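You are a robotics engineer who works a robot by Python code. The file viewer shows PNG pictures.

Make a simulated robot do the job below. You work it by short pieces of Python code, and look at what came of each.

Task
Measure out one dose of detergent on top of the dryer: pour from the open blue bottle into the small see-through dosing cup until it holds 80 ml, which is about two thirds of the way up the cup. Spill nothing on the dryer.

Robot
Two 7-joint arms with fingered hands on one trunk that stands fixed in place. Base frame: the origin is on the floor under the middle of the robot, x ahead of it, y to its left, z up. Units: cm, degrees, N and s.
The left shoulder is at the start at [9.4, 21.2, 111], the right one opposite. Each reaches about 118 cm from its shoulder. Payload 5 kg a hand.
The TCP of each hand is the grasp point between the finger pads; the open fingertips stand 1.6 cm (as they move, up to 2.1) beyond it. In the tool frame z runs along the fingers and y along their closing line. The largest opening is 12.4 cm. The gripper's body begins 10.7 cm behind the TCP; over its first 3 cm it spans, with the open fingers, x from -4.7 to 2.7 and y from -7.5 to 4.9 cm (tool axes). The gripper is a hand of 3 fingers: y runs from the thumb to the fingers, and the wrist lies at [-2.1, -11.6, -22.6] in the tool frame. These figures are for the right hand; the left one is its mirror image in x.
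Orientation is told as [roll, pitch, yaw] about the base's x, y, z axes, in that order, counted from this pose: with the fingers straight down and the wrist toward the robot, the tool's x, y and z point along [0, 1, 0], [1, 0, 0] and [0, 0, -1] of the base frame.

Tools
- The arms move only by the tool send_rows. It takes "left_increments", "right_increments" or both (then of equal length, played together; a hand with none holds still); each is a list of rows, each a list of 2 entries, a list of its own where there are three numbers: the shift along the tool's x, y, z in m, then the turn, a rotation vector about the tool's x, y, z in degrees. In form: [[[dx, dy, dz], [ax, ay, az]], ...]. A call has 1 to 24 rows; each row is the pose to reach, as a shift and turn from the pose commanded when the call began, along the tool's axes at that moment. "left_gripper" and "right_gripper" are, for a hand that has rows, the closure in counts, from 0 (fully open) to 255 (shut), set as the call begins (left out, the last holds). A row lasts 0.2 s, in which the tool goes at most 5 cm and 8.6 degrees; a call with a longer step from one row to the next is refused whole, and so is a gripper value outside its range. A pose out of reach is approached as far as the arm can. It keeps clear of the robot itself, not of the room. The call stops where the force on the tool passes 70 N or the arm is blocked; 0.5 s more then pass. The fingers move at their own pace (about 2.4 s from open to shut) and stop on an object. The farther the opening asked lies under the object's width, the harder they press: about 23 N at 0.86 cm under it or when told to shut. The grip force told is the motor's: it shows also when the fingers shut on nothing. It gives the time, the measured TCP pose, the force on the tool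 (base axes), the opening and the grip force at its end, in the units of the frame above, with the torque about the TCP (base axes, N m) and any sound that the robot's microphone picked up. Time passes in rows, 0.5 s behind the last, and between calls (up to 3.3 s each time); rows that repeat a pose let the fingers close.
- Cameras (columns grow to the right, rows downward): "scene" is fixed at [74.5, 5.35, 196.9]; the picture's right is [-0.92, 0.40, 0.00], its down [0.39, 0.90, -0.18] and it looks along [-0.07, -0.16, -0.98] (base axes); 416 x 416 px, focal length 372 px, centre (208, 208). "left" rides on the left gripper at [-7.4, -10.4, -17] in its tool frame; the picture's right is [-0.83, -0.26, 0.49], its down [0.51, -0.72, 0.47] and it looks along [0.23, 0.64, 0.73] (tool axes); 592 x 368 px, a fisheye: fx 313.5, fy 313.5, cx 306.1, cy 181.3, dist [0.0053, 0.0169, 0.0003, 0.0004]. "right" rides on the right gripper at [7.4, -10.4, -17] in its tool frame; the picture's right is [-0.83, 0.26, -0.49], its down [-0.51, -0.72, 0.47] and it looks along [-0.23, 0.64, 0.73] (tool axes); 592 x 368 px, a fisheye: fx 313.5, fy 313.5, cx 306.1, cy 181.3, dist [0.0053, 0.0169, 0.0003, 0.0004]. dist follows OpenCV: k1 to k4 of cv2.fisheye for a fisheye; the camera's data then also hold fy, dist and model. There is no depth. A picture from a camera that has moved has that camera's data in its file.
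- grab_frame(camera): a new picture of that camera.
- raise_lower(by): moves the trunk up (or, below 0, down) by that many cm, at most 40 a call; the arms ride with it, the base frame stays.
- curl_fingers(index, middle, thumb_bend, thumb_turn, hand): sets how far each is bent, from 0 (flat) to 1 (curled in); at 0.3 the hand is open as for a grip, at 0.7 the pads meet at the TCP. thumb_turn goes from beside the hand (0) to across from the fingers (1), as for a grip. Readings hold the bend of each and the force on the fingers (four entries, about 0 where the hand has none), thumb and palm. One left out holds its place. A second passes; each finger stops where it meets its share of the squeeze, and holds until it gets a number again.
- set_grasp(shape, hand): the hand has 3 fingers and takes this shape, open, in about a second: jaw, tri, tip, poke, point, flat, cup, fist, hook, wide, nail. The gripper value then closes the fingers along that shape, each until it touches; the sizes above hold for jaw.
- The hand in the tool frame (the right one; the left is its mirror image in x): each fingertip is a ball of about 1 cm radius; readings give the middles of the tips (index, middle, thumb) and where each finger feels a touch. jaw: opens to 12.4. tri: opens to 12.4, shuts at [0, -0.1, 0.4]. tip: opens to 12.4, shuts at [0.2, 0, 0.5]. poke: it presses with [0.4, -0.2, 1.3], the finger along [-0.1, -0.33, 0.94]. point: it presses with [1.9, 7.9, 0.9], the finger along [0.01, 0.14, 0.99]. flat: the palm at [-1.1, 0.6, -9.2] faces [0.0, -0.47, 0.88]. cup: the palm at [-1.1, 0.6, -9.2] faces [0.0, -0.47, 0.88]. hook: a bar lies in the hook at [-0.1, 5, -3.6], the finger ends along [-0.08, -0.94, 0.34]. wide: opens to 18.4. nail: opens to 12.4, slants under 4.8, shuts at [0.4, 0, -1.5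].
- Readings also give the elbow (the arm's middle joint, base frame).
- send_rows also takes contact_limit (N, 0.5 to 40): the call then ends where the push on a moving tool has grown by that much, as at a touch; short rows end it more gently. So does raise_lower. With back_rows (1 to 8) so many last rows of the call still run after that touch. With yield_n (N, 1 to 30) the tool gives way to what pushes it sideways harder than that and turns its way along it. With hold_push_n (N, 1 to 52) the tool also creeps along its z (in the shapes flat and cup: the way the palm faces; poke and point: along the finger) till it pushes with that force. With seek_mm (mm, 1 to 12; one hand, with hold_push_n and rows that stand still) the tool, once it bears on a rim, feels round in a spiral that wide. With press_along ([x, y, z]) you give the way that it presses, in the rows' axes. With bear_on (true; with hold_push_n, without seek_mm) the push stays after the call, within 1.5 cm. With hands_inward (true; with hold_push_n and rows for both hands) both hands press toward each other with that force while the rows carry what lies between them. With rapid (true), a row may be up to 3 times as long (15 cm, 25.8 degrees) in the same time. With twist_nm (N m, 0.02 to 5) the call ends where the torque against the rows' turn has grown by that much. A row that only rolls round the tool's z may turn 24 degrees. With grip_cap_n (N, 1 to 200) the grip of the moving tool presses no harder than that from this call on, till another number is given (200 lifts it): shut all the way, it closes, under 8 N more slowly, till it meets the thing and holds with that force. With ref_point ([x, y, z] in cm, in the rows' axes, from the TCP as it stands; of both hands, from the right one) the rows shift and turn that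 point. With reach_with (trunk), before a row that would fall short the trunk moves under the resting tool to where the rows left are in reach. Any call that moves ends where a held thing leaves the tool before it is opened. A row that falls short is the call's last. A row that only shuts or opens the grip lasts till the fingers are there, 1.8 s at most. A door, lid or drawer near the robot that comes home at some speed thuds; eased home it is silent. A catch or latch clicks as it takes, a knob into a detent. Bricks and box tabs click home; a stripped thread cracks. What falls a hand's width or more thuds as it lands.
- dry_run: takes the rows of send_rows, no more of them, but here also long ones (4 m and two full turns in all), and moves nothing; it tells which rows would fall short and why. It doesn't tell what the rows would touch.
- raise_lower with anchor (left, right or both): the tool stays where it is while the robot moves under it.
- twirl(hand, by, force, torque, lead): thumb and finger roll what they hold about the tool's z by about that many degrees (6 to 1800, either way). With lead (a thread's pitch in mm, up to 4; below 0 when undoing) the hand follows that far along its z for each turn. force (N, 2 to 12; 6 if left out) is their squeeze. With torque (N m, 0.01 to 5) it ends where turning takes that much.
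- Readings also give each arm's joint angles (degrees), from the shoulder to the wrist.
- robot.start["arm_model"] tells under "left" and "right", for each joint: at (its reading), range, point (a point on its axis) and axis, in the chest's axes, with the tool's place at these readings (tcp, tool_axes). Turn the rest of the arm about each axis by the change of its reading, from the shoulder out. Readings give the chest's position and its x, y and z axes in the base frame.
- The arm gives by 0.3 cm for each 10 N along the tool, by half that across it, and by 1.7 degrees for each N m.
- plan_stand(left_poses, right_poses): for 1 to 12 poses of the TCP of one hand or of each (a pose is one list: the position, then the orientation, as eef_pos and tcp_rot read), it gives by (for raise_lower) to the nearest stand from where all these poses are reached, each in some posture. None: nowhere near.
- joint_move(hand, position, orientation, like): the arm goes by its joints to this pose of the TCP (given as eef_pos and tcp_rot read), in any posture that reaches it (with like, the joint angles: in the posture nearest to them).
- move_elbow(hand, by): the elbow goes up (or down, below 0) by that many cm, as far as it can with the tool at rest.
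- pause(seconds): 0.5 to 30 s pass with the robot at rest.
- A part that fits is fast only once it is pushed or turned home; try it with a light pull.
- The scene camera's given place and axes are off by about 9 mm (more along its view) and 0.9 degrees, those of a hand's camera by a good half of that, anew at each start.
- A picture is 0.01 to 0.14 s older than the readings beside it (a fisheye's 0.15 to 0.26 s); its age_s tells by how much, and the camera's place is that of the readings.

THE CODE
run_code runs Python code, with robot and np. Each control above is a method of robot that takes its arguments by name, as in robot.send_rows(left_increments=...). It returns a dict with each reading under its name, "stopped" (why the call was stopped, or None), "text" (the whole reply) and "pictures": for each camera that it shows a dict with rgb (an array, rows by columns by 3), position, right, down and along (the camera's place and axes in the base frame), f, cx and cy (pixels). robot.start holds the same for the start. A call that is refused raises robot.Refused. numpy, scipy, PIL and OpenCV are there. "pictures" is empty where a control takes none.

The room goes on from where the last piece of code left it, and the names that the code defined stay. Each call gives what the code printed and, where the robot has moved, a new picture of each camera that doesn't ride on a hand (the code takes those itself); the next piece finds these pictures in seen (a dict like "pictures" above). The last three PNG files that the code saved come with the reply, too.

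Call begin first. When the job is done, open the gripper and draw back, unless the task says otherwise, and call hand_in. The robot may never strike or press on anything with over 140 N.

Request:
begin()

```text
The code runs in /workdir/runs/start0.
clock: 0.0
left_eef_pos: [73.13, 25.66, 124.03]
left_tcp_rot: [0.0, 0.0, 0.0]
left_contact_force: [0.2, 0.3, 1.0]
left_ft_torque: [0.01, -0.01, -0.01]
left_opening: 12.37
left_grip_force: 0.0
left_shape: jaw
left_bend: [0.3, 0.3, 0.3, 0.97]
left_finger forces: [0.0, 0.0, 0.0, 0.0, 0.0, 0.0]
left_fingertips: [[-0.95, 7.1, 0.39], [1.58, 7.04, 0.48], [0.02, -7.15, 0.23]]
left_joint angles: [123.7, 43.2, -39.5, 102.3, 65.9, -115.2, 41.4]
left_elbow: [46.08, 52.14, 113.17]
right_eef_pos: [61.65, -37.24, 130.73]
right_tcp_rot: [0.1, -0.1, 0.0]
right_contact_force: [-0.4, 0.5, 0.5]
right_ft_torque: [0.02, 0.01, 0.0]
right_opening: 12.36
right_grip_force: 0.0
right_shape: jaw
right_bend: [0.3, 0.3, 0.3, 0.97]
right_finger forces: [0.0, 0.1, 0.0, 0.1, 0.0, 0.0]
right_fingertips: [[0.83, 7.09, 0.3], [-1.52, 7.23, 0.52], [0.06, -7.2, 0.25]]
right_joint angles: [33.2, 123.9, 33.3, 105.8, 112.8, -73.8, 32.9]
right_elbow: [13.54, -59.85, 139.02]
trunk travel left (down, up): [-30.0, 26.3]
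chest position: [7.78, -0.11, 112.17]
chest axes: [[0.8194, -0.0002, -0.5732], [0.0002, 1.0, 0.0], [0.5732, -0.0001, 0.8194]]
at 0 s; pictures: scene
```

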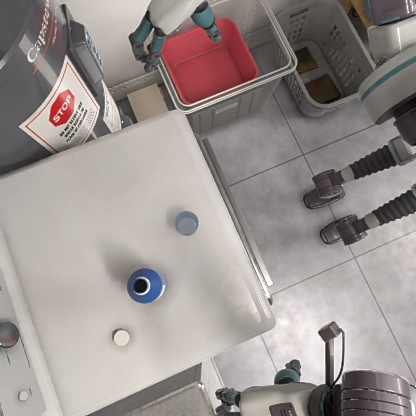

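```python
import numpy as np, cv2, json
from PIL import Image
print(robot.start.keys())
for k,v in robot.start.items():
    if k not in ('pictures','text'): print(k, v)
for c in ['scene','left','right']:
    r=robot.grab_frame(camera=c)
    p=r['pictures'][c]
    print(c,{k:v for k,v in p.items() if k!='rgb'})
    im=Image.fromarray(p['rgb'])
    im.resize((im.width*2,im.height*2),Image.LANCZOS).save(f'{c}.png')
```

```text
dict_keys(['stopped', 'text', 'clock', 'left_eef_pos', 'left_tcp_rot', 'left_contact_force', 'left_ft_torque', 'left_opening', 'left_grip_force', 'left_shape', 'left_bend', 'left_finger forces', 'left_fingertips', 'left_joint angles', 'left_elbow', 'right_eef_pos', 'right_tcp_rot', 'right_contact_force', 'right_ft_torque', 'right_opening', 'right_grip_force', 'right_shape', 'right_bend', 'right_finger forces', 'right_fingertips', 'right_joint angles', 'right_elbow', 'trunk travel left (down, up)', 'chest position', 'chest axes', 'pictures', 'arm_model'])
stopped None
clock 0.0
left_eef_pos [73.13, 25.66, 124.03]
left_tcp_rot [0.0, 0.0, 0.0]
left_contact_force [0.2, 0.3, 1.0]
left_ft_torque [0.01, -0.01, -0.01]
left_opening 12.37
left_grip_force 0.0
left_shape jaw
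left_bend [0.3, 0.3, 0.3, 0.97]
left_finger forces [0.0, 0.0, 0.0, 0.0, 0.0, 0.0]
left_fingertips [[-0.95, 7.1, 0.39], [1.58, 7.04, 0.48], [0.02, -7.15, 0.23]]
left_joint angles [123.7, 43.2, -39.5, 102.3, 65.9, -115.2, 41.4]
left_elbow [46.08, 52.14, 113.17]
right_eef_pos [61.65, -37.24, 130.73]
right_tcp_rot [0.1, -0.1, 0.0]
right_contact_force [-0.4, 0.5, 0.5]
right_ft_torque [0.02, 0.01, 0.0]
right_opening 12.36
right_grip_force 0.0
right_shape jaw
right_bend [0.3, 0.3, 0.3, 0.97]
right_finger forces [0.0, 0.1, 0.0, 0.1, 0.0, 0.0]
right_fingertips [[0.83, 7.09, 0.3], [-1.52, 7.23, 0.52], [0.06, -7.2, 0.25]]
right_joint angles [33.2, 123.9, 33.3, 105.8, 112.8, -73.8, 32.9]
right_elbow [13.54, -59.85, 139.02]
trunk travel left (down, up) [-30.0, 26.3]
chest position [7.78, -0.11, 112.17]
chest axes [[0.8194, -0.0002, -0.5732], [0.0002, 1.0, 0.0], [0.5732, -0.0001, 0.8194]]
arm_model {'left': {'at': [123.71, 43.16, -39.47, 102.29, 65.91, -115.16, 41.41], 'range': [[-66.0, 170.0], [-23.0, 147.0], [-147.0, 147.0], [2.0, 144.0], [-164.0, 164.0], [-115.0, 115.0], [-172.0, 172.0]], 'point': [[2.0, 12.79, 0.0], [2.0, 21.17, 0.0], [10.71, 30.99, 5.81], [30.79, 52.23, 22.54], [30.12, 45.81, 35.62], [24.28, 27.83, 58.95], [29.51, 27.83, 57.25]], 'axis': [[0.0, -1.0, 0.0], [-0.555, 0.0, 0.8318], [-0.6068, -0.684, -0.4049], [0.792, -0.5631, -0.2358], [0.1944, 0.5988, -0.777], [-0.205, -0.7498, -0.6291], [-0.9509, 0.0002, 0.3096]], 'slides': [False, False, False, False, False, False, False], 'tcp': [46.69, 25.69, 47.1], 'tool_axes': [[0.0003, 1.0, 0.0002], [0.8195, -0.0003, 0.5731], [0.5731, 0.0, -0.8195]]}, 'right': {'at': [33.22, 123.87, 33.33, 105.82, 112.82, -73.76, 32.87], 'range': [[-66.0, 170.0], [-23.0, 147.0], [-147.0, 147.0], [2.0, 144.0], [-164.0, 164.0], [-115.0, 115.0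], [-172.0, 172.0]], 'point': [[2.0, -12.8, 0.0], [2.0, -21.17, 0.0], [-2.38, -33.09, 6.69], [-11.0, -59.8, 25.32], [-4.33, -55.0, 37.36], [11.14, -39.36, 57.8], [16.37, -39.36, 56.1]], 'axis': [[0.0, -1.0, 0.0], [-0.8365, 0.0, -0.5479], [-0.3053, -0.8303, 0.4662], [-0.8398, 0.4656, 0.2793], [0.5152, 0.5209, 0.6806], [0.1677, -0.84, 0.516], [0.951, 0.0, -0.3091]], 'slides': [False, False, False, False, False, False, False], 'tcp': [33.56, -37.23, 45.97], 'tool_axes': [[0.0, 1.0, 0.0001], [0.8192, -0.0001, 0.5735], [0.5735, 0.0, -0.8192]]}}
scene {'position': array([ 74.5 ,   5.35, 196.9 ]), 'right': array([-0.9171,  0.3987,  0.    ]), 'down': array([ 0.3925,  0.9028, -0.176 ]), 'along': array([-0.0702, -0.1614, -0.9844]), 'f': 372.2, 'cx': 208.0, 'cy': 208.0, 'age_s': 0.034}
left {'position': array([ 62.73,  18.31, 141.1 ]), 'right': array([-0.2615, -0.8301, -0.4924]), 'down': array([-0.722 ,  0.5069, -0.4709]), 'along': array([ 0.6405,  0.2323, -0.7319]), 'f': 313.5, 'cx': 306.1, 'cy': 181.3, 'fy': 313.5, 'dist': array([0.0053, 0.0169, 0.0003, 0.0004]), 'model': 'fisheye', 'age_s': 0.214}
right {'position': array([ 51.35, -29.85, 147.62]), 'right': array([ 0.2627, -0.8297,  0.4926]), 'down': array([-0.7199, -0.5084, -0.4725]), 'along': array([ 0.6424, -0.2305, -0.7308]), 'f': 313.5, 'cx': 306.1, 'cy': 181.3, 'fy': 313.5, 'dist': array([0.0053, 0.0169, 0.0003, 0.0004]), 'model': 'fisheye', 'age_s': 0.179}
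at 0 s; pictures: scene.png, left.png, right.png
```

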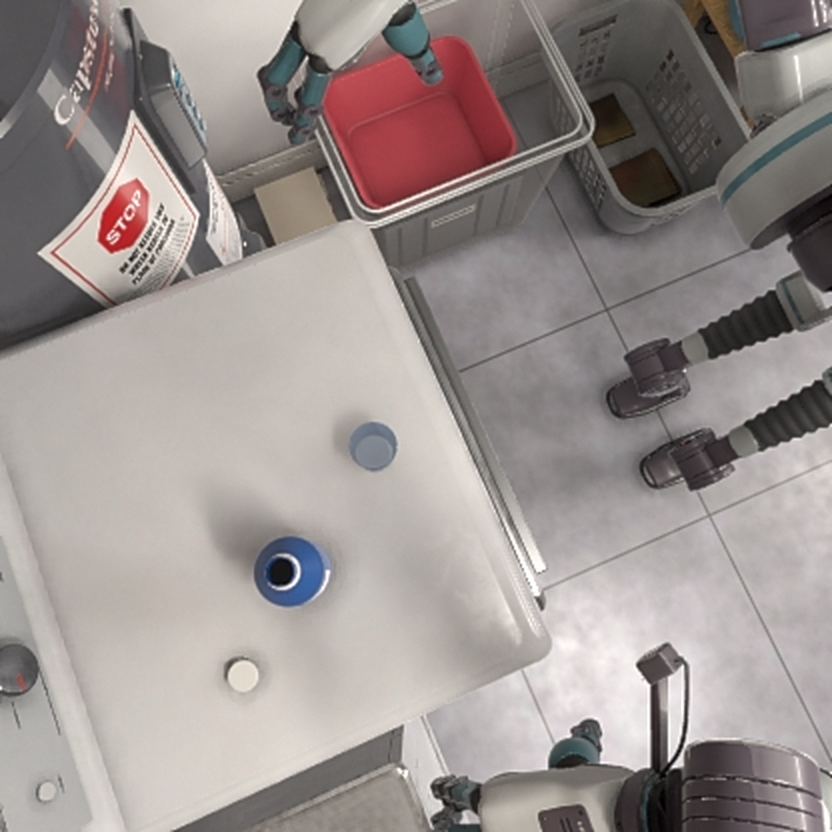

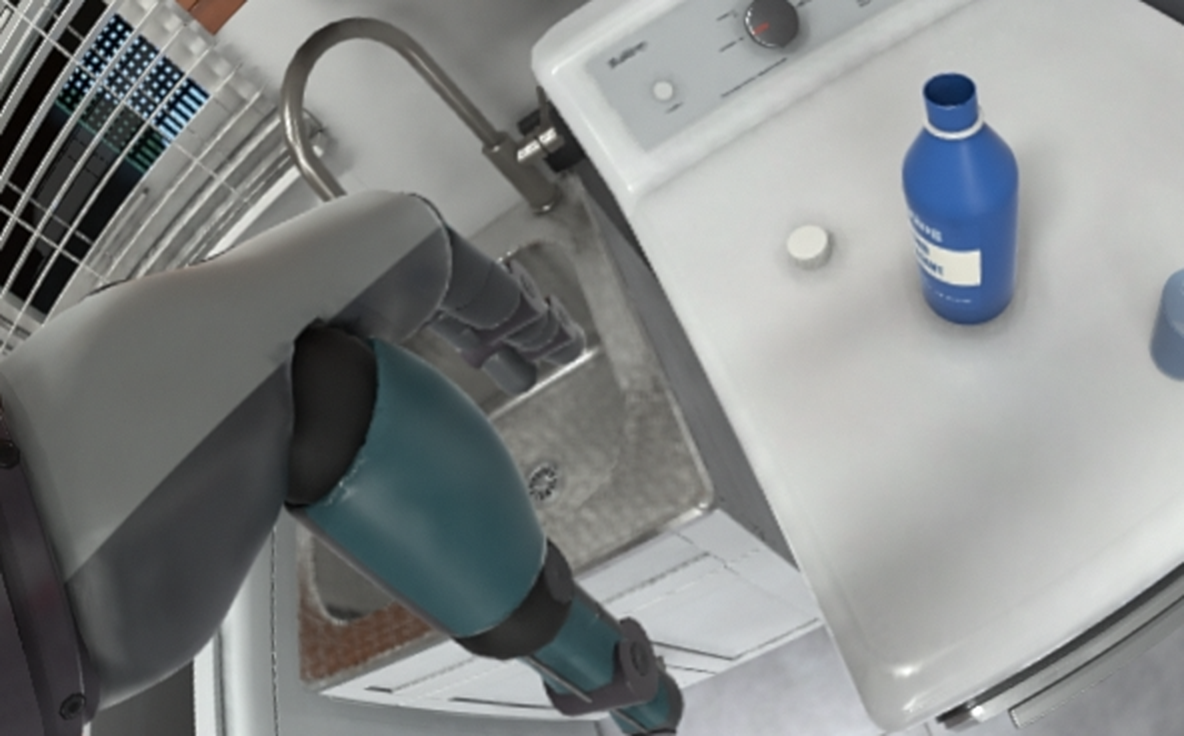

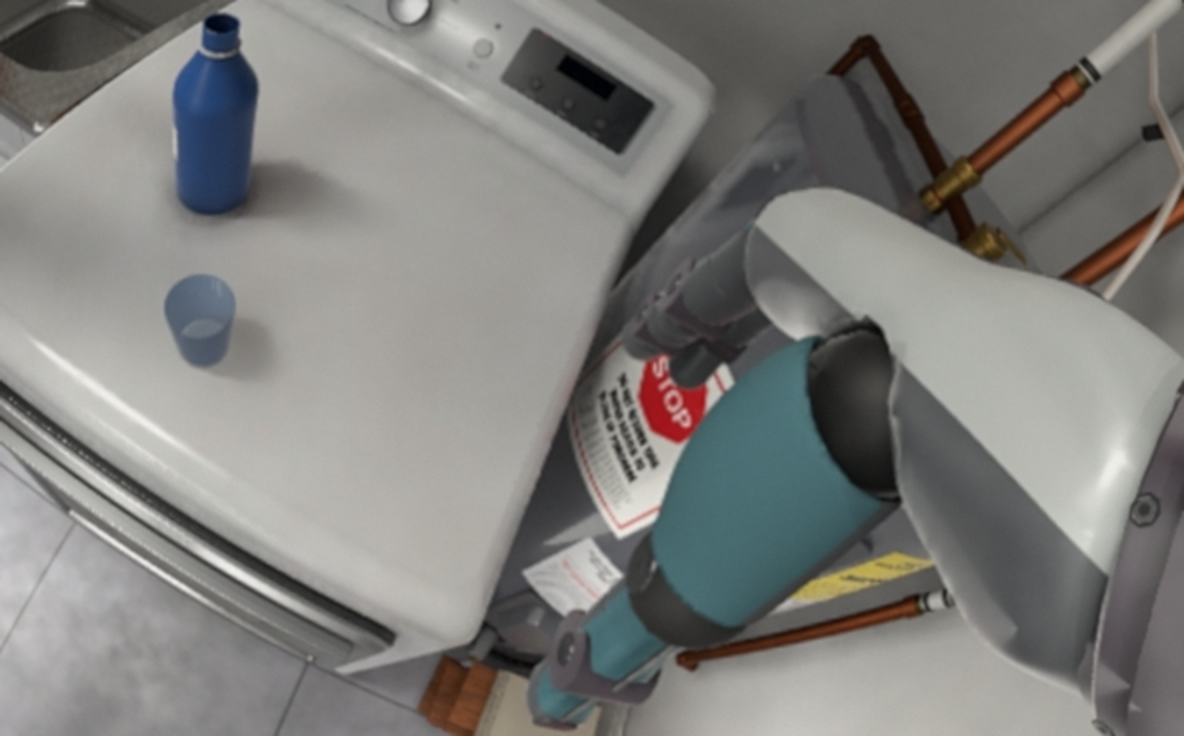

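```python
from scipy.spatial.transform import Rotation as Rot
from scipy.optimize import least_squares
np.set_printoptions(precision=2,suppress=True,linewidth=150)
def ray(p,u,v):
    if p.get('model')=='fisheye':
        x=(u-p['cx'])/p['f']; y=(v-p['cy'])/p['fy']; td=np.hypot(x,y); th=td
        k=p['dist']
        for _ in range(20):
            th=td/(1+k[0]*th**2+k[1]*th**4+k[2]*th**6+k[3]*th**8)
        s=np.sin(th)/max(td,1e-9)
        d=np.array([x*s,y*s,np.cos(th)])
    else:
        d=np.array([(u-p['cx'])/p['f'],(v-p['cy'])/p['f'],1.]); d/=np.linalg.norm(d)
    return np.array(p['position'],float), d[0]*p['right']+d[1]*p['down']+d[2]*p['along']
def proj(p,X):
    X=np.atleast_2d(X)-p['position']
    x=X@p['right'];y=X@p['down'];z=X@p['along']
    if p.get('model')=='fisheye':
        r=np.hypot(x,y); th=np.arctan2(r,z); k=p['dist']
        td=th*(1+k[0]*th**2+k[1]*th**4+k[2]*th**6+k[3]*th**8)
        return np.stack([p['cx']+p['f']*td*x/np.maximum(r,1e-9),p['cy']+p['fy']*td*y/np.maximum(r,1e-9)],-1)
    return np.stack([p['cx']+p['f']*x/z,p['cy']+p['f']*y/z],-1)
def tri(obs):
    A=np.zeros((3,3));b=np.zeros(3);rs=[ray(*o) for o in obs]
    for o,d in rs:
        d=d/np.linalg.norm(d);M=np.eye(3)-np.outer(d,d);A+=M;b+=M@o
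    X=np.linalg.solve(A,b)
    return X,[round(float(np.linalg.norm(np.cross(X-o,d))),2) for o,d in rs]
def onz(p,u,v,z):
    o,d=ray(p,u,v);return o+d*(z-o[2])/d[2]
def grab(c):
    return robot.grab_frame(camera=c)['pictures'][c]
def save(p,name,box=None,s=2):
    im=Image.fromarray(p['rgb'] if isinstance(p,dict) else p)
    if box: im=im.crop(box)
    im.resize((int(im.width*s),int(im.height*s)),Image.BICUBIC).save(name)
P0={c:grab(c) for c in ['scene','left','right']}
S,L,R=P0['scene'],P0['left'],P0['right']
print('mouth',tri([(S,141,285.5),(L,475,45),(R,110.5,11.5)]))
print('cap',tri([(S,120.7,337.5),(L,404,121)]))
print('cup top',tri([(S,186.5,223),(R,100,149.5)]))
save(S,'scene.png',(100,190,220,360),6)
save(L,'left.png',(380,20,592,200),5)
save(R,'right.png',(40,0,190,200),5)
```

```text
mouth (array([ 88.37,   1.49, 116.4 ]), [0.3, 0.35, 0.3])
cap (array([101.2 ,  10.78,  97.38]), [0.22, 0.22])
cup top (array([ 74.48,  -9.06, 101.03]), [0.15, 0.15])
at 0 s; pictures: scene.png, left.png, right.png
```

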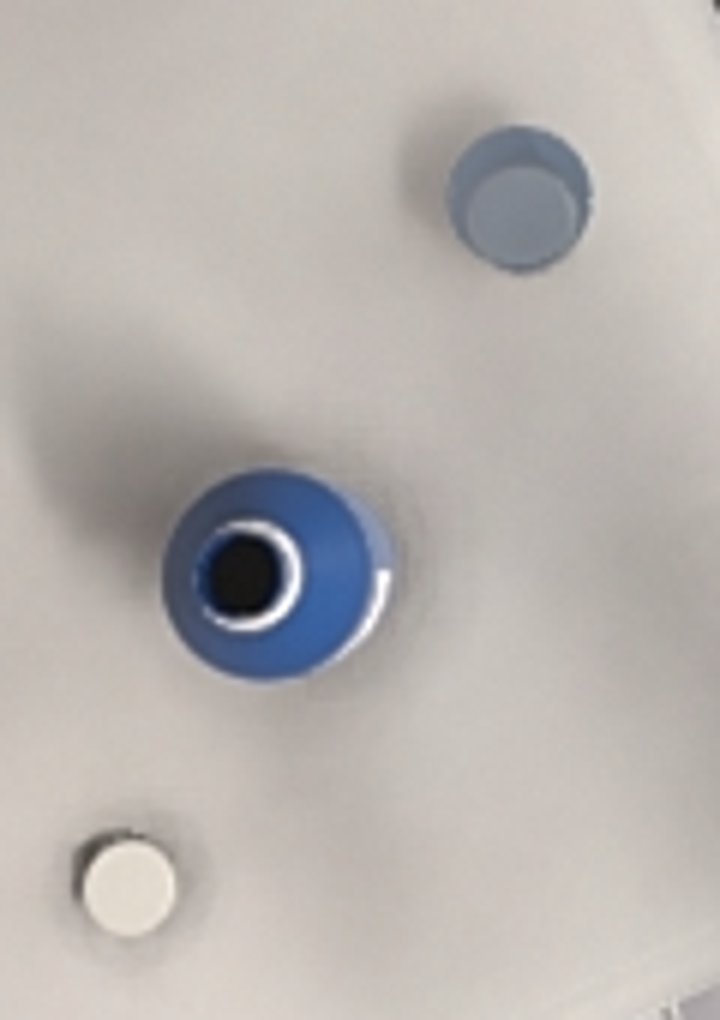

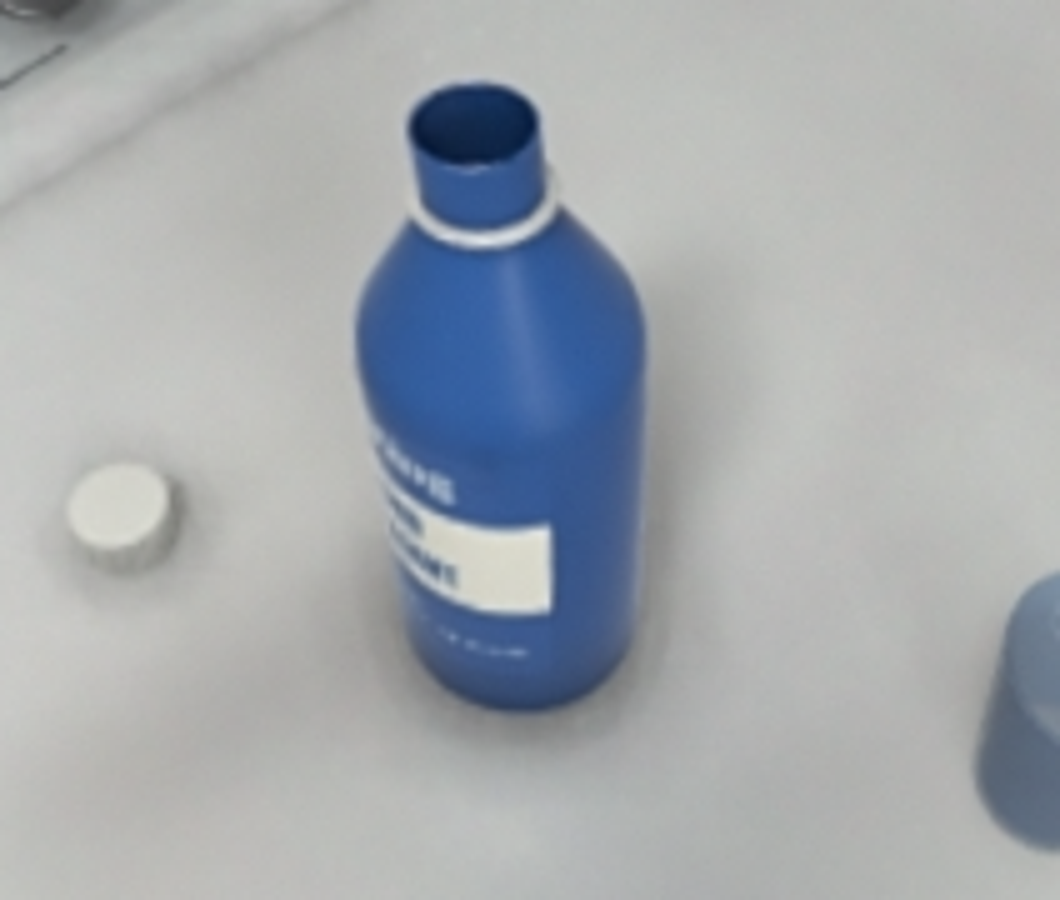

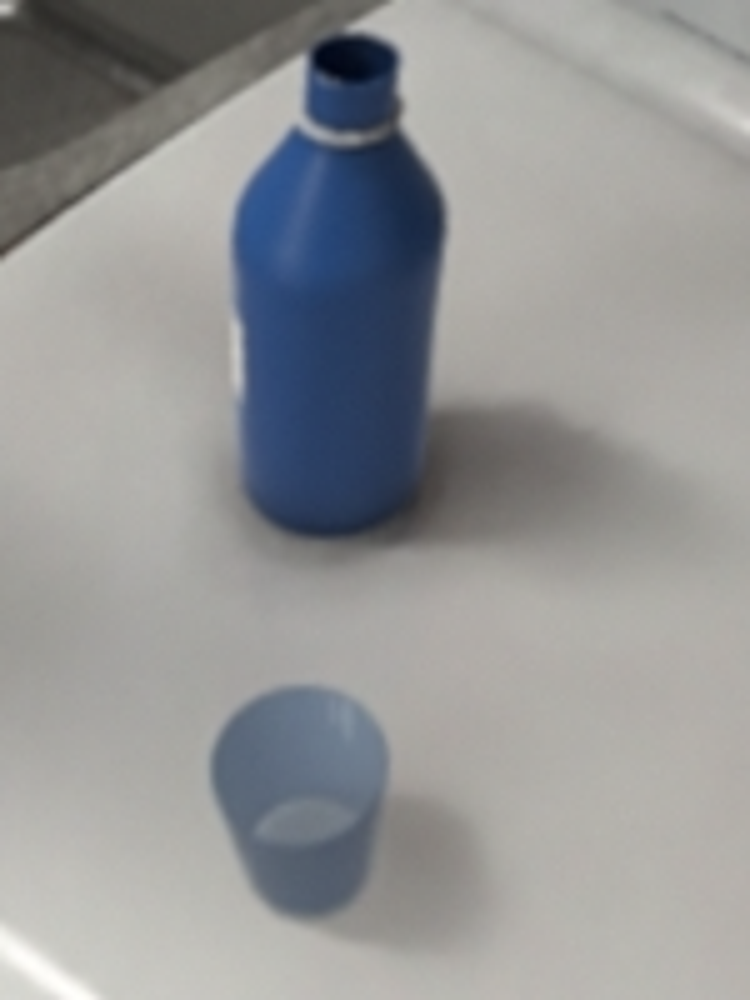

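```python
for nm,uv in dict(fl=(275,325),fr=(183,110),fm=(225,210),left=(100,410),right=(0,178),back=(25,320)).items(): print(nm,onz(S,*uv,95))
print('cup bottom',tri([(S,100+522/6,190+214/6),(R,40+308/5,872/5)]))
R0=np.array([[0,1,0],[1,0,0],[0,0,-1]],float).T
def rpy2R(r): return Rot.from_euler('xyz',r,degrees=True).as_matrix()@R0
def R2rpy(M): return Rot.from_matrix(M@R0.T).as_euler('xyz',degrees=True)
def rv(v): return Rot.from_rotvec(np.radians(v)).as_matrix()
last=robot.start
cmd={h:(np.array(last[h+'_eef_pos'],float),rpy2R(last[h+'_tcp_rot'])) for h in ('left','right')}
def meas(h,r=None):
    r=r or last
    return np.array(r[h+'_eef_pos'],float),rpy2R(r[h+'_tcp_rot'])
def rows_for(h,poses):
    p0,M0=cmd[h]
    return [[(M0.T@(p-p0)/100).tolist(),np.degrees(Rot.from_matrix(M0.T@M).as_rotvec()).tolist()] for p,M in poses]
def interp(a,b,step=3.,astep=6.,n=None):
    w=np.degrees(Rot.from_matrix(b[1]@a[1].T).as_rotvec())
    n=n or max(1,int(np.ceil(max(np.linalg.norm(b[0]-a[0])/step,np.linalg.norm(w)/astep))))
    return [(a[0]+(b[0]-a[0])*i/n, rv(w*i/n)@a[1]) for i in range(1,n+1)]
def status(h,r=None):
    r=r or last
    print(h,'t',r['clock'],'pos',r[h+'_eef_pos'],'rot',r[h+'_tcp_rot'],'F',r[h+'_contact_force'],'T',r[h+'_ft_torque'],'open',r[h+'_opening'],'grip',r[h+'_grip_force'],'\n   q',r[h+'_joint angles'],'elbow',r[h+'_elbow'],'stopped',r['stopped'])
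def play(h,poses,**kw):
    global last
    for i in range(0,len(poses),24):
        ch=poses[i:i+24]
        r=robot.send_rows(**{h+'_increments':rows_for(h,ch)},**kw); last=r
        if r['stopped']:
            cmd[h]=meas(h); print('STOPPED',r['stopped']); return r
        cmd[h]=(ch[-1][0].copy(),ch[-1][1].copy())
    return r
def go(h,p,M=None,step=3.,astep=6.,**kw):
    M=cmd[h][1] if M is None else M
    r=play(h,interp(cmd[h],(np.array(p,float),M),step,astep),**kw); status(h); return r
CAMP={'left':np.array([-7.4,-10.4,-17]),'right':np.array([7.4,-10.4,-17])}
CAMR={}
for h in ('left','right'):
    p,M=meas(h); q=P0[h]
    CAMR[h]=M.T@np.stack([q['right'],q['down'],q['along']],1); CAMP[h]=M.T@(q['position']-p); print(CAMP[h],CAMR[h])
r=robot.pause(seconds=10); print(r['text'])
```

```text
fl [63.53 24.38 95.  ]
fr [ 62.34 -40.91  95.  ]
fm [63.13 -8.96 95.  ]
left [113.09  25.44  95.  ]
right [117.63 -42.65  95.  ]
back [123.5   -3.07  95.  ]
cup bottom (array([74.45, -9.34, 93.1 ]), [0.08, 0.08])
[ -7.35 -10.4  -17.07] [[-0.83  0.51  0.23]
 [-0.26 -0.72  0.64]
 [ 0.49  0.47  0.73]]
[  7.42 -10.27 -16.9 ] [[-0.83 -0.51 -0.23]
 [ 0.26 -0.72  0.64]
 [-0.49  0.47  0.73]]
clock: 10.0
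left_eef_pos: [73.13, 25.67, 124.03]
left_tcp_rot: [0.0, 0.0, 0.0]
left_contact_force: [0.0, 0.5, 0.9]
left_mean force: [0.07, 0.0, -0.1]
left_ft_torque: [0.03, 0.0, 0.02]
left_opening: 12.37
left_grip_force: 0.1
left_shape: jaw
left_bend: [0.3, 0.3, 0.3, 0.97]
left_finger forces: [0.0, 0.0, 0.0, 0.0, 0.0, 0.0]
left_fingertips: [[-0.95, 7.1, 0.39], [1.58, 7.04, 0.48], [0.02, -7.15, 0.23]]
left_joint angles: [123.7, 43.2, -39.5, 102.3, 65.9, -115.2, 41.4]
left_elbow: [46.08, 52.14, 113.17]
right_eef_pos: [61.65, -37.22, 130.73]
right_tcp_rot: [0.1, -0.1, 0.0]
right_contact_force: [-0.8, -0.3, -0.5]
right_mean force: [0.02, 0.03, -0.05]
right_ft_torque: [-0.02, -0.01, -0.02]
right_opening: 12.38
right_grip_force: 0.0
right_shape: jaw
right_bend: [0.3, 0.3, 0.3, 0.97]
right_finger forces: [0.1, 0.0, 0.0, 0.1, 0.0, 0.1]
right_fingertips: [[0.83, 7.09, 0.3], [-1.52, 7.23, 0.52], [0.06, -7.2, 0.25]]
right_joint angles: [33.2, 123.9, 33.3, 105.8, 112.8, -73.8, 32.9]
right_elbow: [13.54, -59.85, 139.02]
trunk travel left (down, up): [-30.0, 26.3]
chest position: [7.77, -0.11, 112.17]
chest axes: [[0.8195, 0.0, -0.5731], [0.0, 1.0, 0.0], [0.5731, 0.0, 0.8195]]
at 10 s; pictures: scene
```

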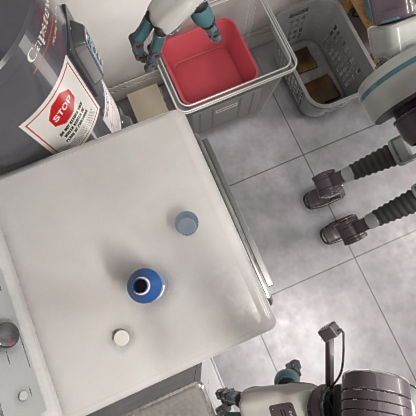

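```python
def campose(h,C,T,uv,roll):
    # tool pose so that camera at C sees T at pixel uv; roll about the view ray (0: tool x horizontal, fingers up)
    q=dict(P0[h]); q.update(position=np.zeros(3),right=CAMR[h][:,0],down=CAMR[h][:,1],along=CAMR[h][:,2])
    dt=ray(q,*uv)[1]; dt/=np.linalg.norm(dt)
    d=np.array(T,float)-C; d/=np.linalg.norm(d)
    xt=np.array([1.,0,0]); xt-=dt*(xt@dt); xt/=np.linalg.norm(xt)
    xw=np.cross([0,0,1.],d); xw/=np.linalg.norm(xw)
    xw=rv(d*roll)@xw
    M=np.stack([d,xw,np.cross(d,xw)],1)@np.stack([dt,xt,np.cross(dt,xt)],1).T
    return np.array(C,float)-M@CAMP[h],M
WR={'right':np.array([-2.1,-11.6,-22.6]),'left':np.array([2.1,-11.6,-22.6])}
def dry(h,poses):
    r=robot.dry_run(**{h+'_increments':rows_for(h,poses)}); return r['text']
for roll in (0,-30,-45,-60,-90):
    p,M=campose('right',np.array([58,-27,108.]),(74.5,-9,97.5),(150,150),roll)
    print(roll,p,R2rpy(M),'x',M[:,0],'wrist',p+M@WR['right'],'thumb',p+M@[0,-8,0],'fing',p+M@[0,9,0])
    print(dry('right',[(p,M)]))
def sideM(yaw,pitch):
    z=np.array([np.cos(np.radians(yaw))*np.cos(np.radians(pitch)),np.sin(np.radians(yaw))*np.cos(np.radians(pitch)),-np.sin(np.radians(pitch))])
    y=np.array([-np.sin(np.radians(yaw)),np.cos(np.radians(yaw)),0]); return np.stack([np.cross(y,z),y,z],1)
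for yaw in (-30,-45,-60):
    M=sideM(yaw,15); p=np.array([88.4,1.5,103])+M[:,2]*1.5
    print(yaw,p,R2rpy(M),'wrist',p+M@WR['left']); print(dry('left',[(p-M[:,2]*12+[0,0,10],M),(p,M)]))
```

```text
0 [ 77.62 -23.28 101.13] [ -6.73 -35.88  38.64] x [-0.57  0.82 -0.09] wrist [ 59.54 -37.02 112.71] thumb [ 72.56 -27.33  96.44] fing [ 83.32 -18.73 106.4 ]
every row is in reach
right fingertips at the last pose, as now bent (base frame): [[81.8, -18.9, 104.7], [83.3, -20.9, 104.9], [73.1, -26.9, 96.6]]
-30 [ 78.03 -20.46 106.62] [-39.91 -32.56  69.75] x [-0.6   0.59 -0.54] wrist [ 59.08 -34.6  116.12] thumb [ 75.7  -26.79 102.31] fing [ 80.66 -13.34 111.46]
every row is in reach
right fingertips at the last pose, as now bent (base frame): [[79.8, -14.3, 109.5], [81.4, -15.6, 110.9], [76.0, -26.2, 102.5]]
-45 [ 77.29 -18.46 108.89] [-53.77 -25.92  82.51] x [-0.54  0.43 -0.73] wrist [ 58.23 -33.11 117.36] thumb [ 76.35 -25.59 105.39] fing [ 78.35 -10.43 112.82]
every row is in reach
right fingertips at the last pose, as now bent (base frame): [[77.9, -11.7, 110.9], [79.4, -12.7, 112.7], [76.6, -24.9, 105.5]]
-60 [ 75.97 -16.23 110.63] [-65.08 -17.02  92.63] x [-0.43  0.25 -0.87] wrist [ 57.04 -31.55 118.16] thumb [ 76.32 -23.87 108.29] fing [ 75.58  -7.63 113.27]
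every row is in reach
right fingertips at the last pose, as now bent (base frame): [[75.6, -9.2, 111.6], [76.8, -9.7, 113.7], [76.4, -23.1, 108.3]]
-90 [ 71.99 -11.73 112.1 ] [-81.97   4.85 106.55] x [-0.11 -0.12 -0.99] wrist [ 53.99 -28.67 118.3 ] thumb [ 74.26 -19.37 112.78] fing [ 69.44  -3.13 111.34]
every row is in reach
right fingertips at the last pose, as now bent (base frame): [[70.2, -5.0, 110.4], [70.6, -4.5, 112.8], [74.2, -18.6, 112.5]]
-30 [ 89.65   0.78 102.61] [-75.   0.  60.] wrist [ 64.48   1.92 106.43]
every row is in reach
left fingertips at the last pose, as now bent (base frame): [[93.6, 6.6, 103.4], [93.2, 6.9, 100.9], [86.1, -5.5, 102.5]]
-45 [ 89.42   0.48 102.61] [-75.   0.  45.] wrist [ 65.4    8.09 106.43]
every row is in reach
left fingertips at the last pose, as now bent (base frame): [[94.8, 5.1, 103.4], [94.4, 5.5, 100.9], [84.4, -4.7, 102.5]]
-60 [ 89.12   0.25 102.61] [-75.   0.  30.] wrist [ 67.89  13.82 106.43]
every row is in reach
left fingertips at the last pose, as now bent (base frame): [[95.5, 3.3, 103.4], [95.2, 3.8, 100.9], [82.9, -3.5, 102.5]]
at 10 s; pictures: scene
```

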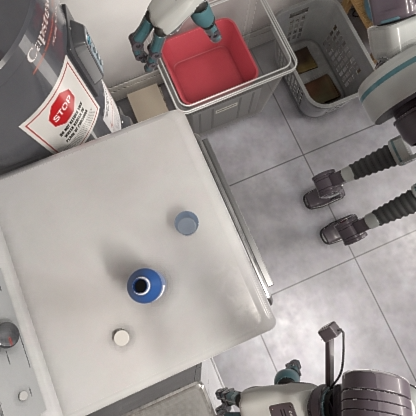

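```python
pO,MO=campose('right',np.array([58,-27,108.]),(74.5,-9,97.5),(150,150),-30)
go('right',pO+[-2,-2,12],MO)
R1=grab('right'); save(R1,'right.png')
L1=grab('left'); save(L1,'left.png')
```

```text
right t 13.6 pos [76.05, -22.53, 118.44] rot [-40.0, -32.6, 69.6] F [-0.3, 0.3, -0.6] T [-0.01, -0.01, 0.0] open 12.39 grip 0.1 
   q [9.5, 115.9, 35.5, 119.2, 85.6, -7.0, -4.8] elbow [22.06, -63.17, 130.32] stopped None
at 14 s; pictures: scene, right.png, left.png
```

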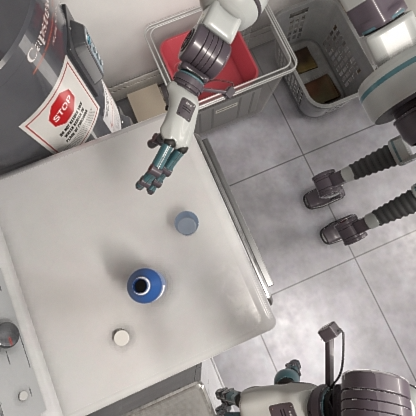

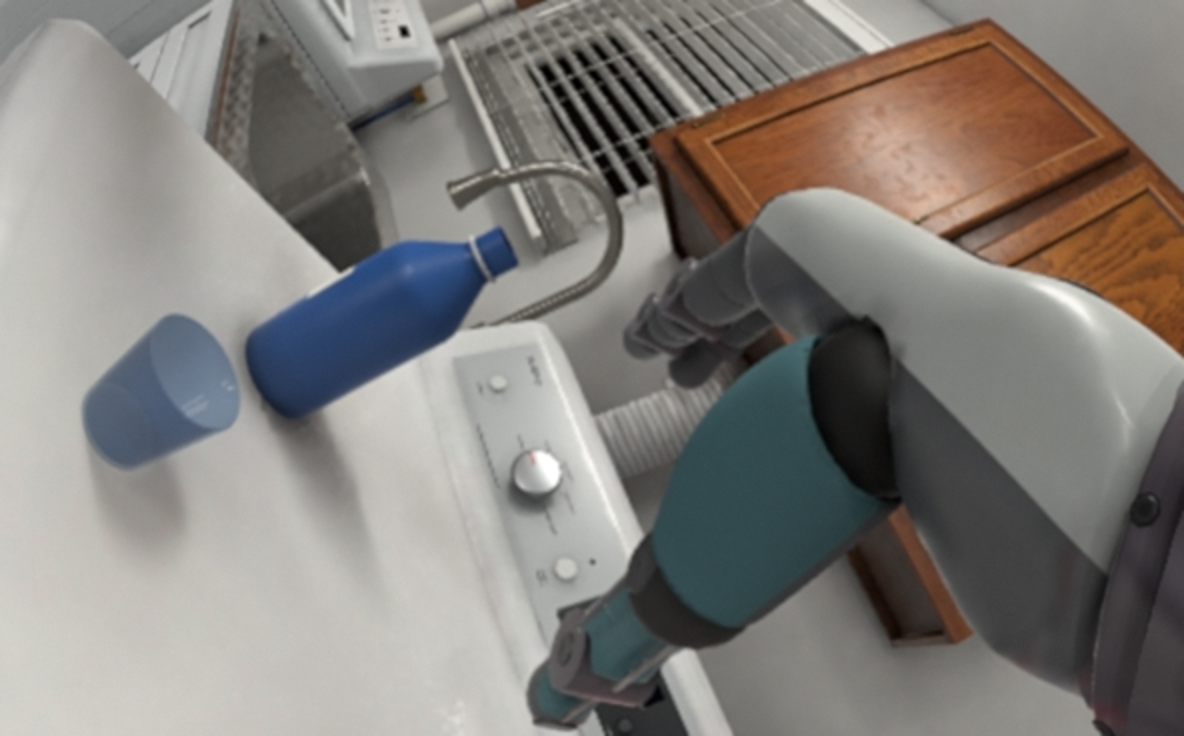

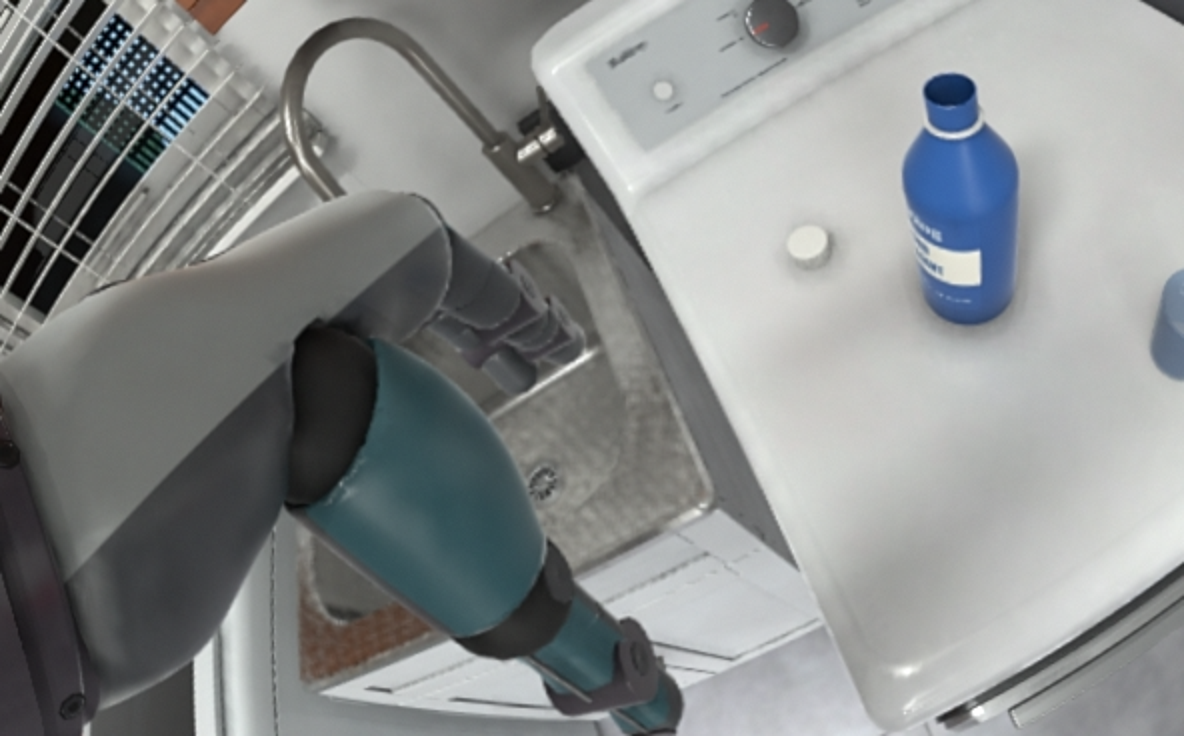

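```python
MG=sideM(-45,12)
go('left',[74,16,118],MG)
R2=grab('right'); save(R2,'right.png')
L2=grab('left'); save(L2,'left.png')
```

```text
left t 17.1 pos [73.88, 16.19, 117.93] rot [-77.8, 0.1, 45.0] F [-0.6, -0.1, 0.3] T [-0.02, 0.01, 0.04] open 12.36 grip 0.0 
   q [87.9, 51.2, -30.9, 135.6, 26.0, -77.1, 132.6] elbow [36.36, 57.3, 94.94] stopped None
at 17 s; pictures: scene, right.png, left.png
```

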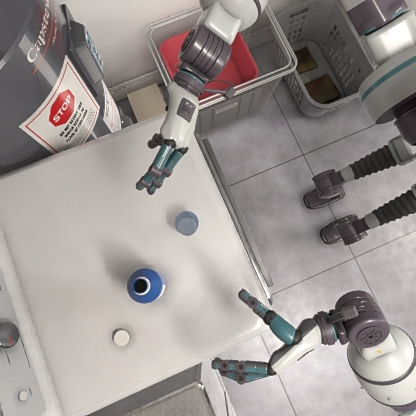

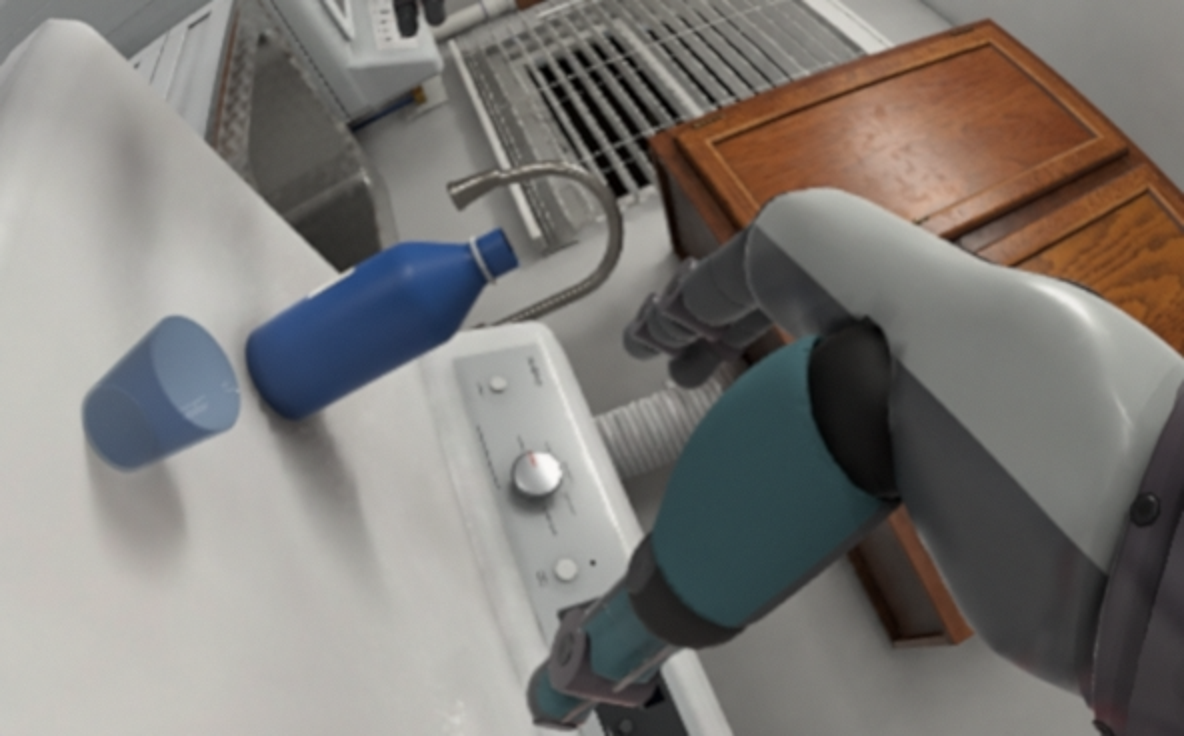

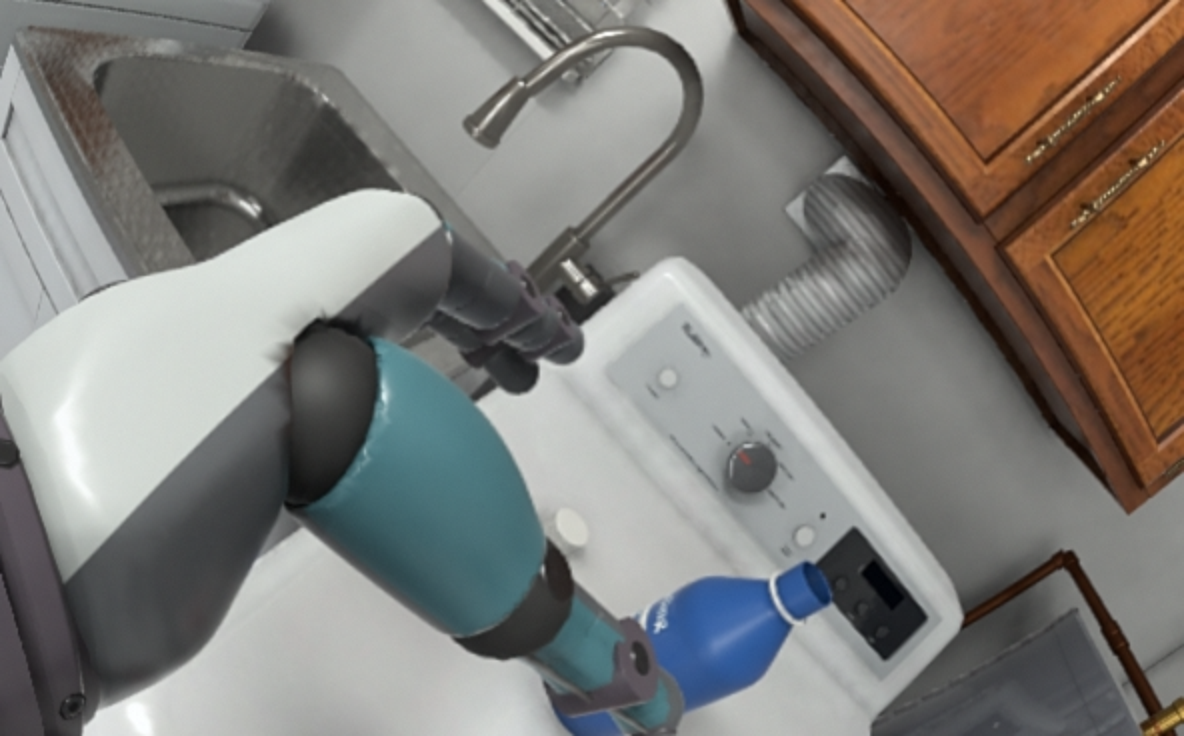

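```python
last=robot.raise_lower(by=20,anchor='both'); print(last['text'])
```

```text
clock: 21.6
left_eef_pos: [73.9, 16.15, 117.92]
left_tcp_rot: [-78.1, 0.1, 44.9]
left_contact_force: [-0.1, -0.6, 0.3]
left_ft_torque: [-0.01, 0.01, 0.01]
left_opening: 12.36
left_grip_force: 0.1
left_shape: jaw
left_bend: [0.3, 0.3, 0.3, 0.97]
left_finger forces: [0.0, 0.1, 0.1, 0.0, 0.1, 0.1]
left_fingertips: [[-0.95, 7.1, 0.39], [1.58, 7.04, 0.48], [0.02, -7.15, 0.23]]
left_joint angles: [54.5, 53.1, -40.0, 129.1, 1.9, -57.4, 143.0]
left_elbow: [24.91, 58.23, 107.68]
right_eef_pos: [76.05, -22.46, 118.43]
right_tcp_rot: [-40.0, -32.4, 69.8]
right_contact_force: [0.2, -0.1, 0.9]
right_ft_torque: [0.01, -0.01, 0.01]
right_opening: 12.39
right_grip_force: 0.0
right_shape: jaw
right_bend: [0.3, 0.3, 0.3, 0.97]
right_finger forces: [0.0, 0.1, 0.0, 0.0, 0.0, 0.0]
right_fingertips: [[0.83, 7.09, 0.3], [-1.52, 7.23, 0.52], [0.06, -7.2, 0.25]]
right_joint angles: [-59.9, 109.3, 73.7, 116.8, 27.7, -8.2, 30.0]
right_elbow: [23.77, -65.43, 133.57]
trunk travel left (down, up): [-50.0, 6.3]
chest position: [3.19, -0.03, 131.79]
chest axes: [[0.9412, 0.0, -0.3379], [0.0, 1.0, 0.0], [0.3379, 0.0, 0.9412]]
at 22 s; pictures: scene
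```

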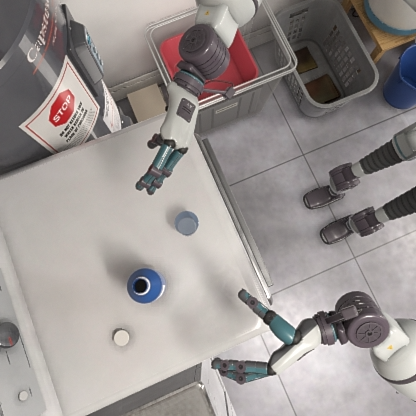

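```python
views=[('scene',S),('left',L),('right',R),('right',R2)]
def snap(h,name=None):
    global last
    last=robot.pause(seconds=0.6)
    q=grab(h); q['tcp']=meas(h); views.append((h,q))
    if name: save(q,name)
    return q
go('right',pO,MO); R3=snap('right','r3.png')
p,M=campose('right',np.array([66,-33,112.]),(78,-6,99),(170,170),-30); print(p,p+M@WR['right'],p+M@[0,-8,0])
go('right',p,M); R4=snap('right','r4.png')
go('right',pO+[-2,-2,12],MO)
p,M=campose('left',np.array([58,8,120.]),(80,-4,102),(440,190),0); print(p,R2rpy(M),p+M@WR['left'],p+M@[0,-8,0],p+M@[0,9,0])
print(dry('left',[(p,M)]))
```

```text
right t 23.7 pos [77.78, -20.45, 106.64] rot [-40.1, -32.6, 69.7] F [0.3, -0.6, -0.7] T [0.03, -0.02, 0.0] open 12.39 grip 0.0 
   q [-67.5, 115.5, 66.5, 111.6, -46.9, -12.7, 99.4] elbow [28.48, -62.91, 131.42] stopped None
[ 81.79 -19.17 109.68] [ 70.3  -39.4  120.09] [ 81.95 -25.99 105.51]
right t 26.6 pos [80.63, -19.45, 109.02] rot [-38.9, -31.5, 85.9] F [0.9, 0.5, 0.0] T [-0.02, 0.01, -0.01] open 12.39 grip 0.1 
   q [-33.2, 146.5, 10.8, 99.0, -95.6, -47.3, 172.6] elbow [39.14, -46.78, 152.57] stopped None
right t 28.5 pos [74.11, -21.68, 117.81] rot [-41.6, -33.0, 64.3] F [-0.7, -0.3, -0.2] T [-0.02, -0.02, -0.03] open 12.39 grip 0.0 
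   q [-18.2, 134.0, 13.8, 122.5, -47.9, -35.2, 127.4] elbow [28.4, -55.14, 156.36] stopped None
[ 76.85   8.72 110.11] [  4.45 -27.14 -25.12] [ 58.27  17.8  125.01] [ 70.4   11.74 106.46] [ 84.1    5.32 114.21]
every row is in reach
left fingertips at the last pose, as now bent (base frame): [[82.3, 5.3, 112.9], [83.3, 7.6, 113.0], [71.0, 11.6, 106.6]]
at 28 s; pictures: scene, r3.png, r4.png
```

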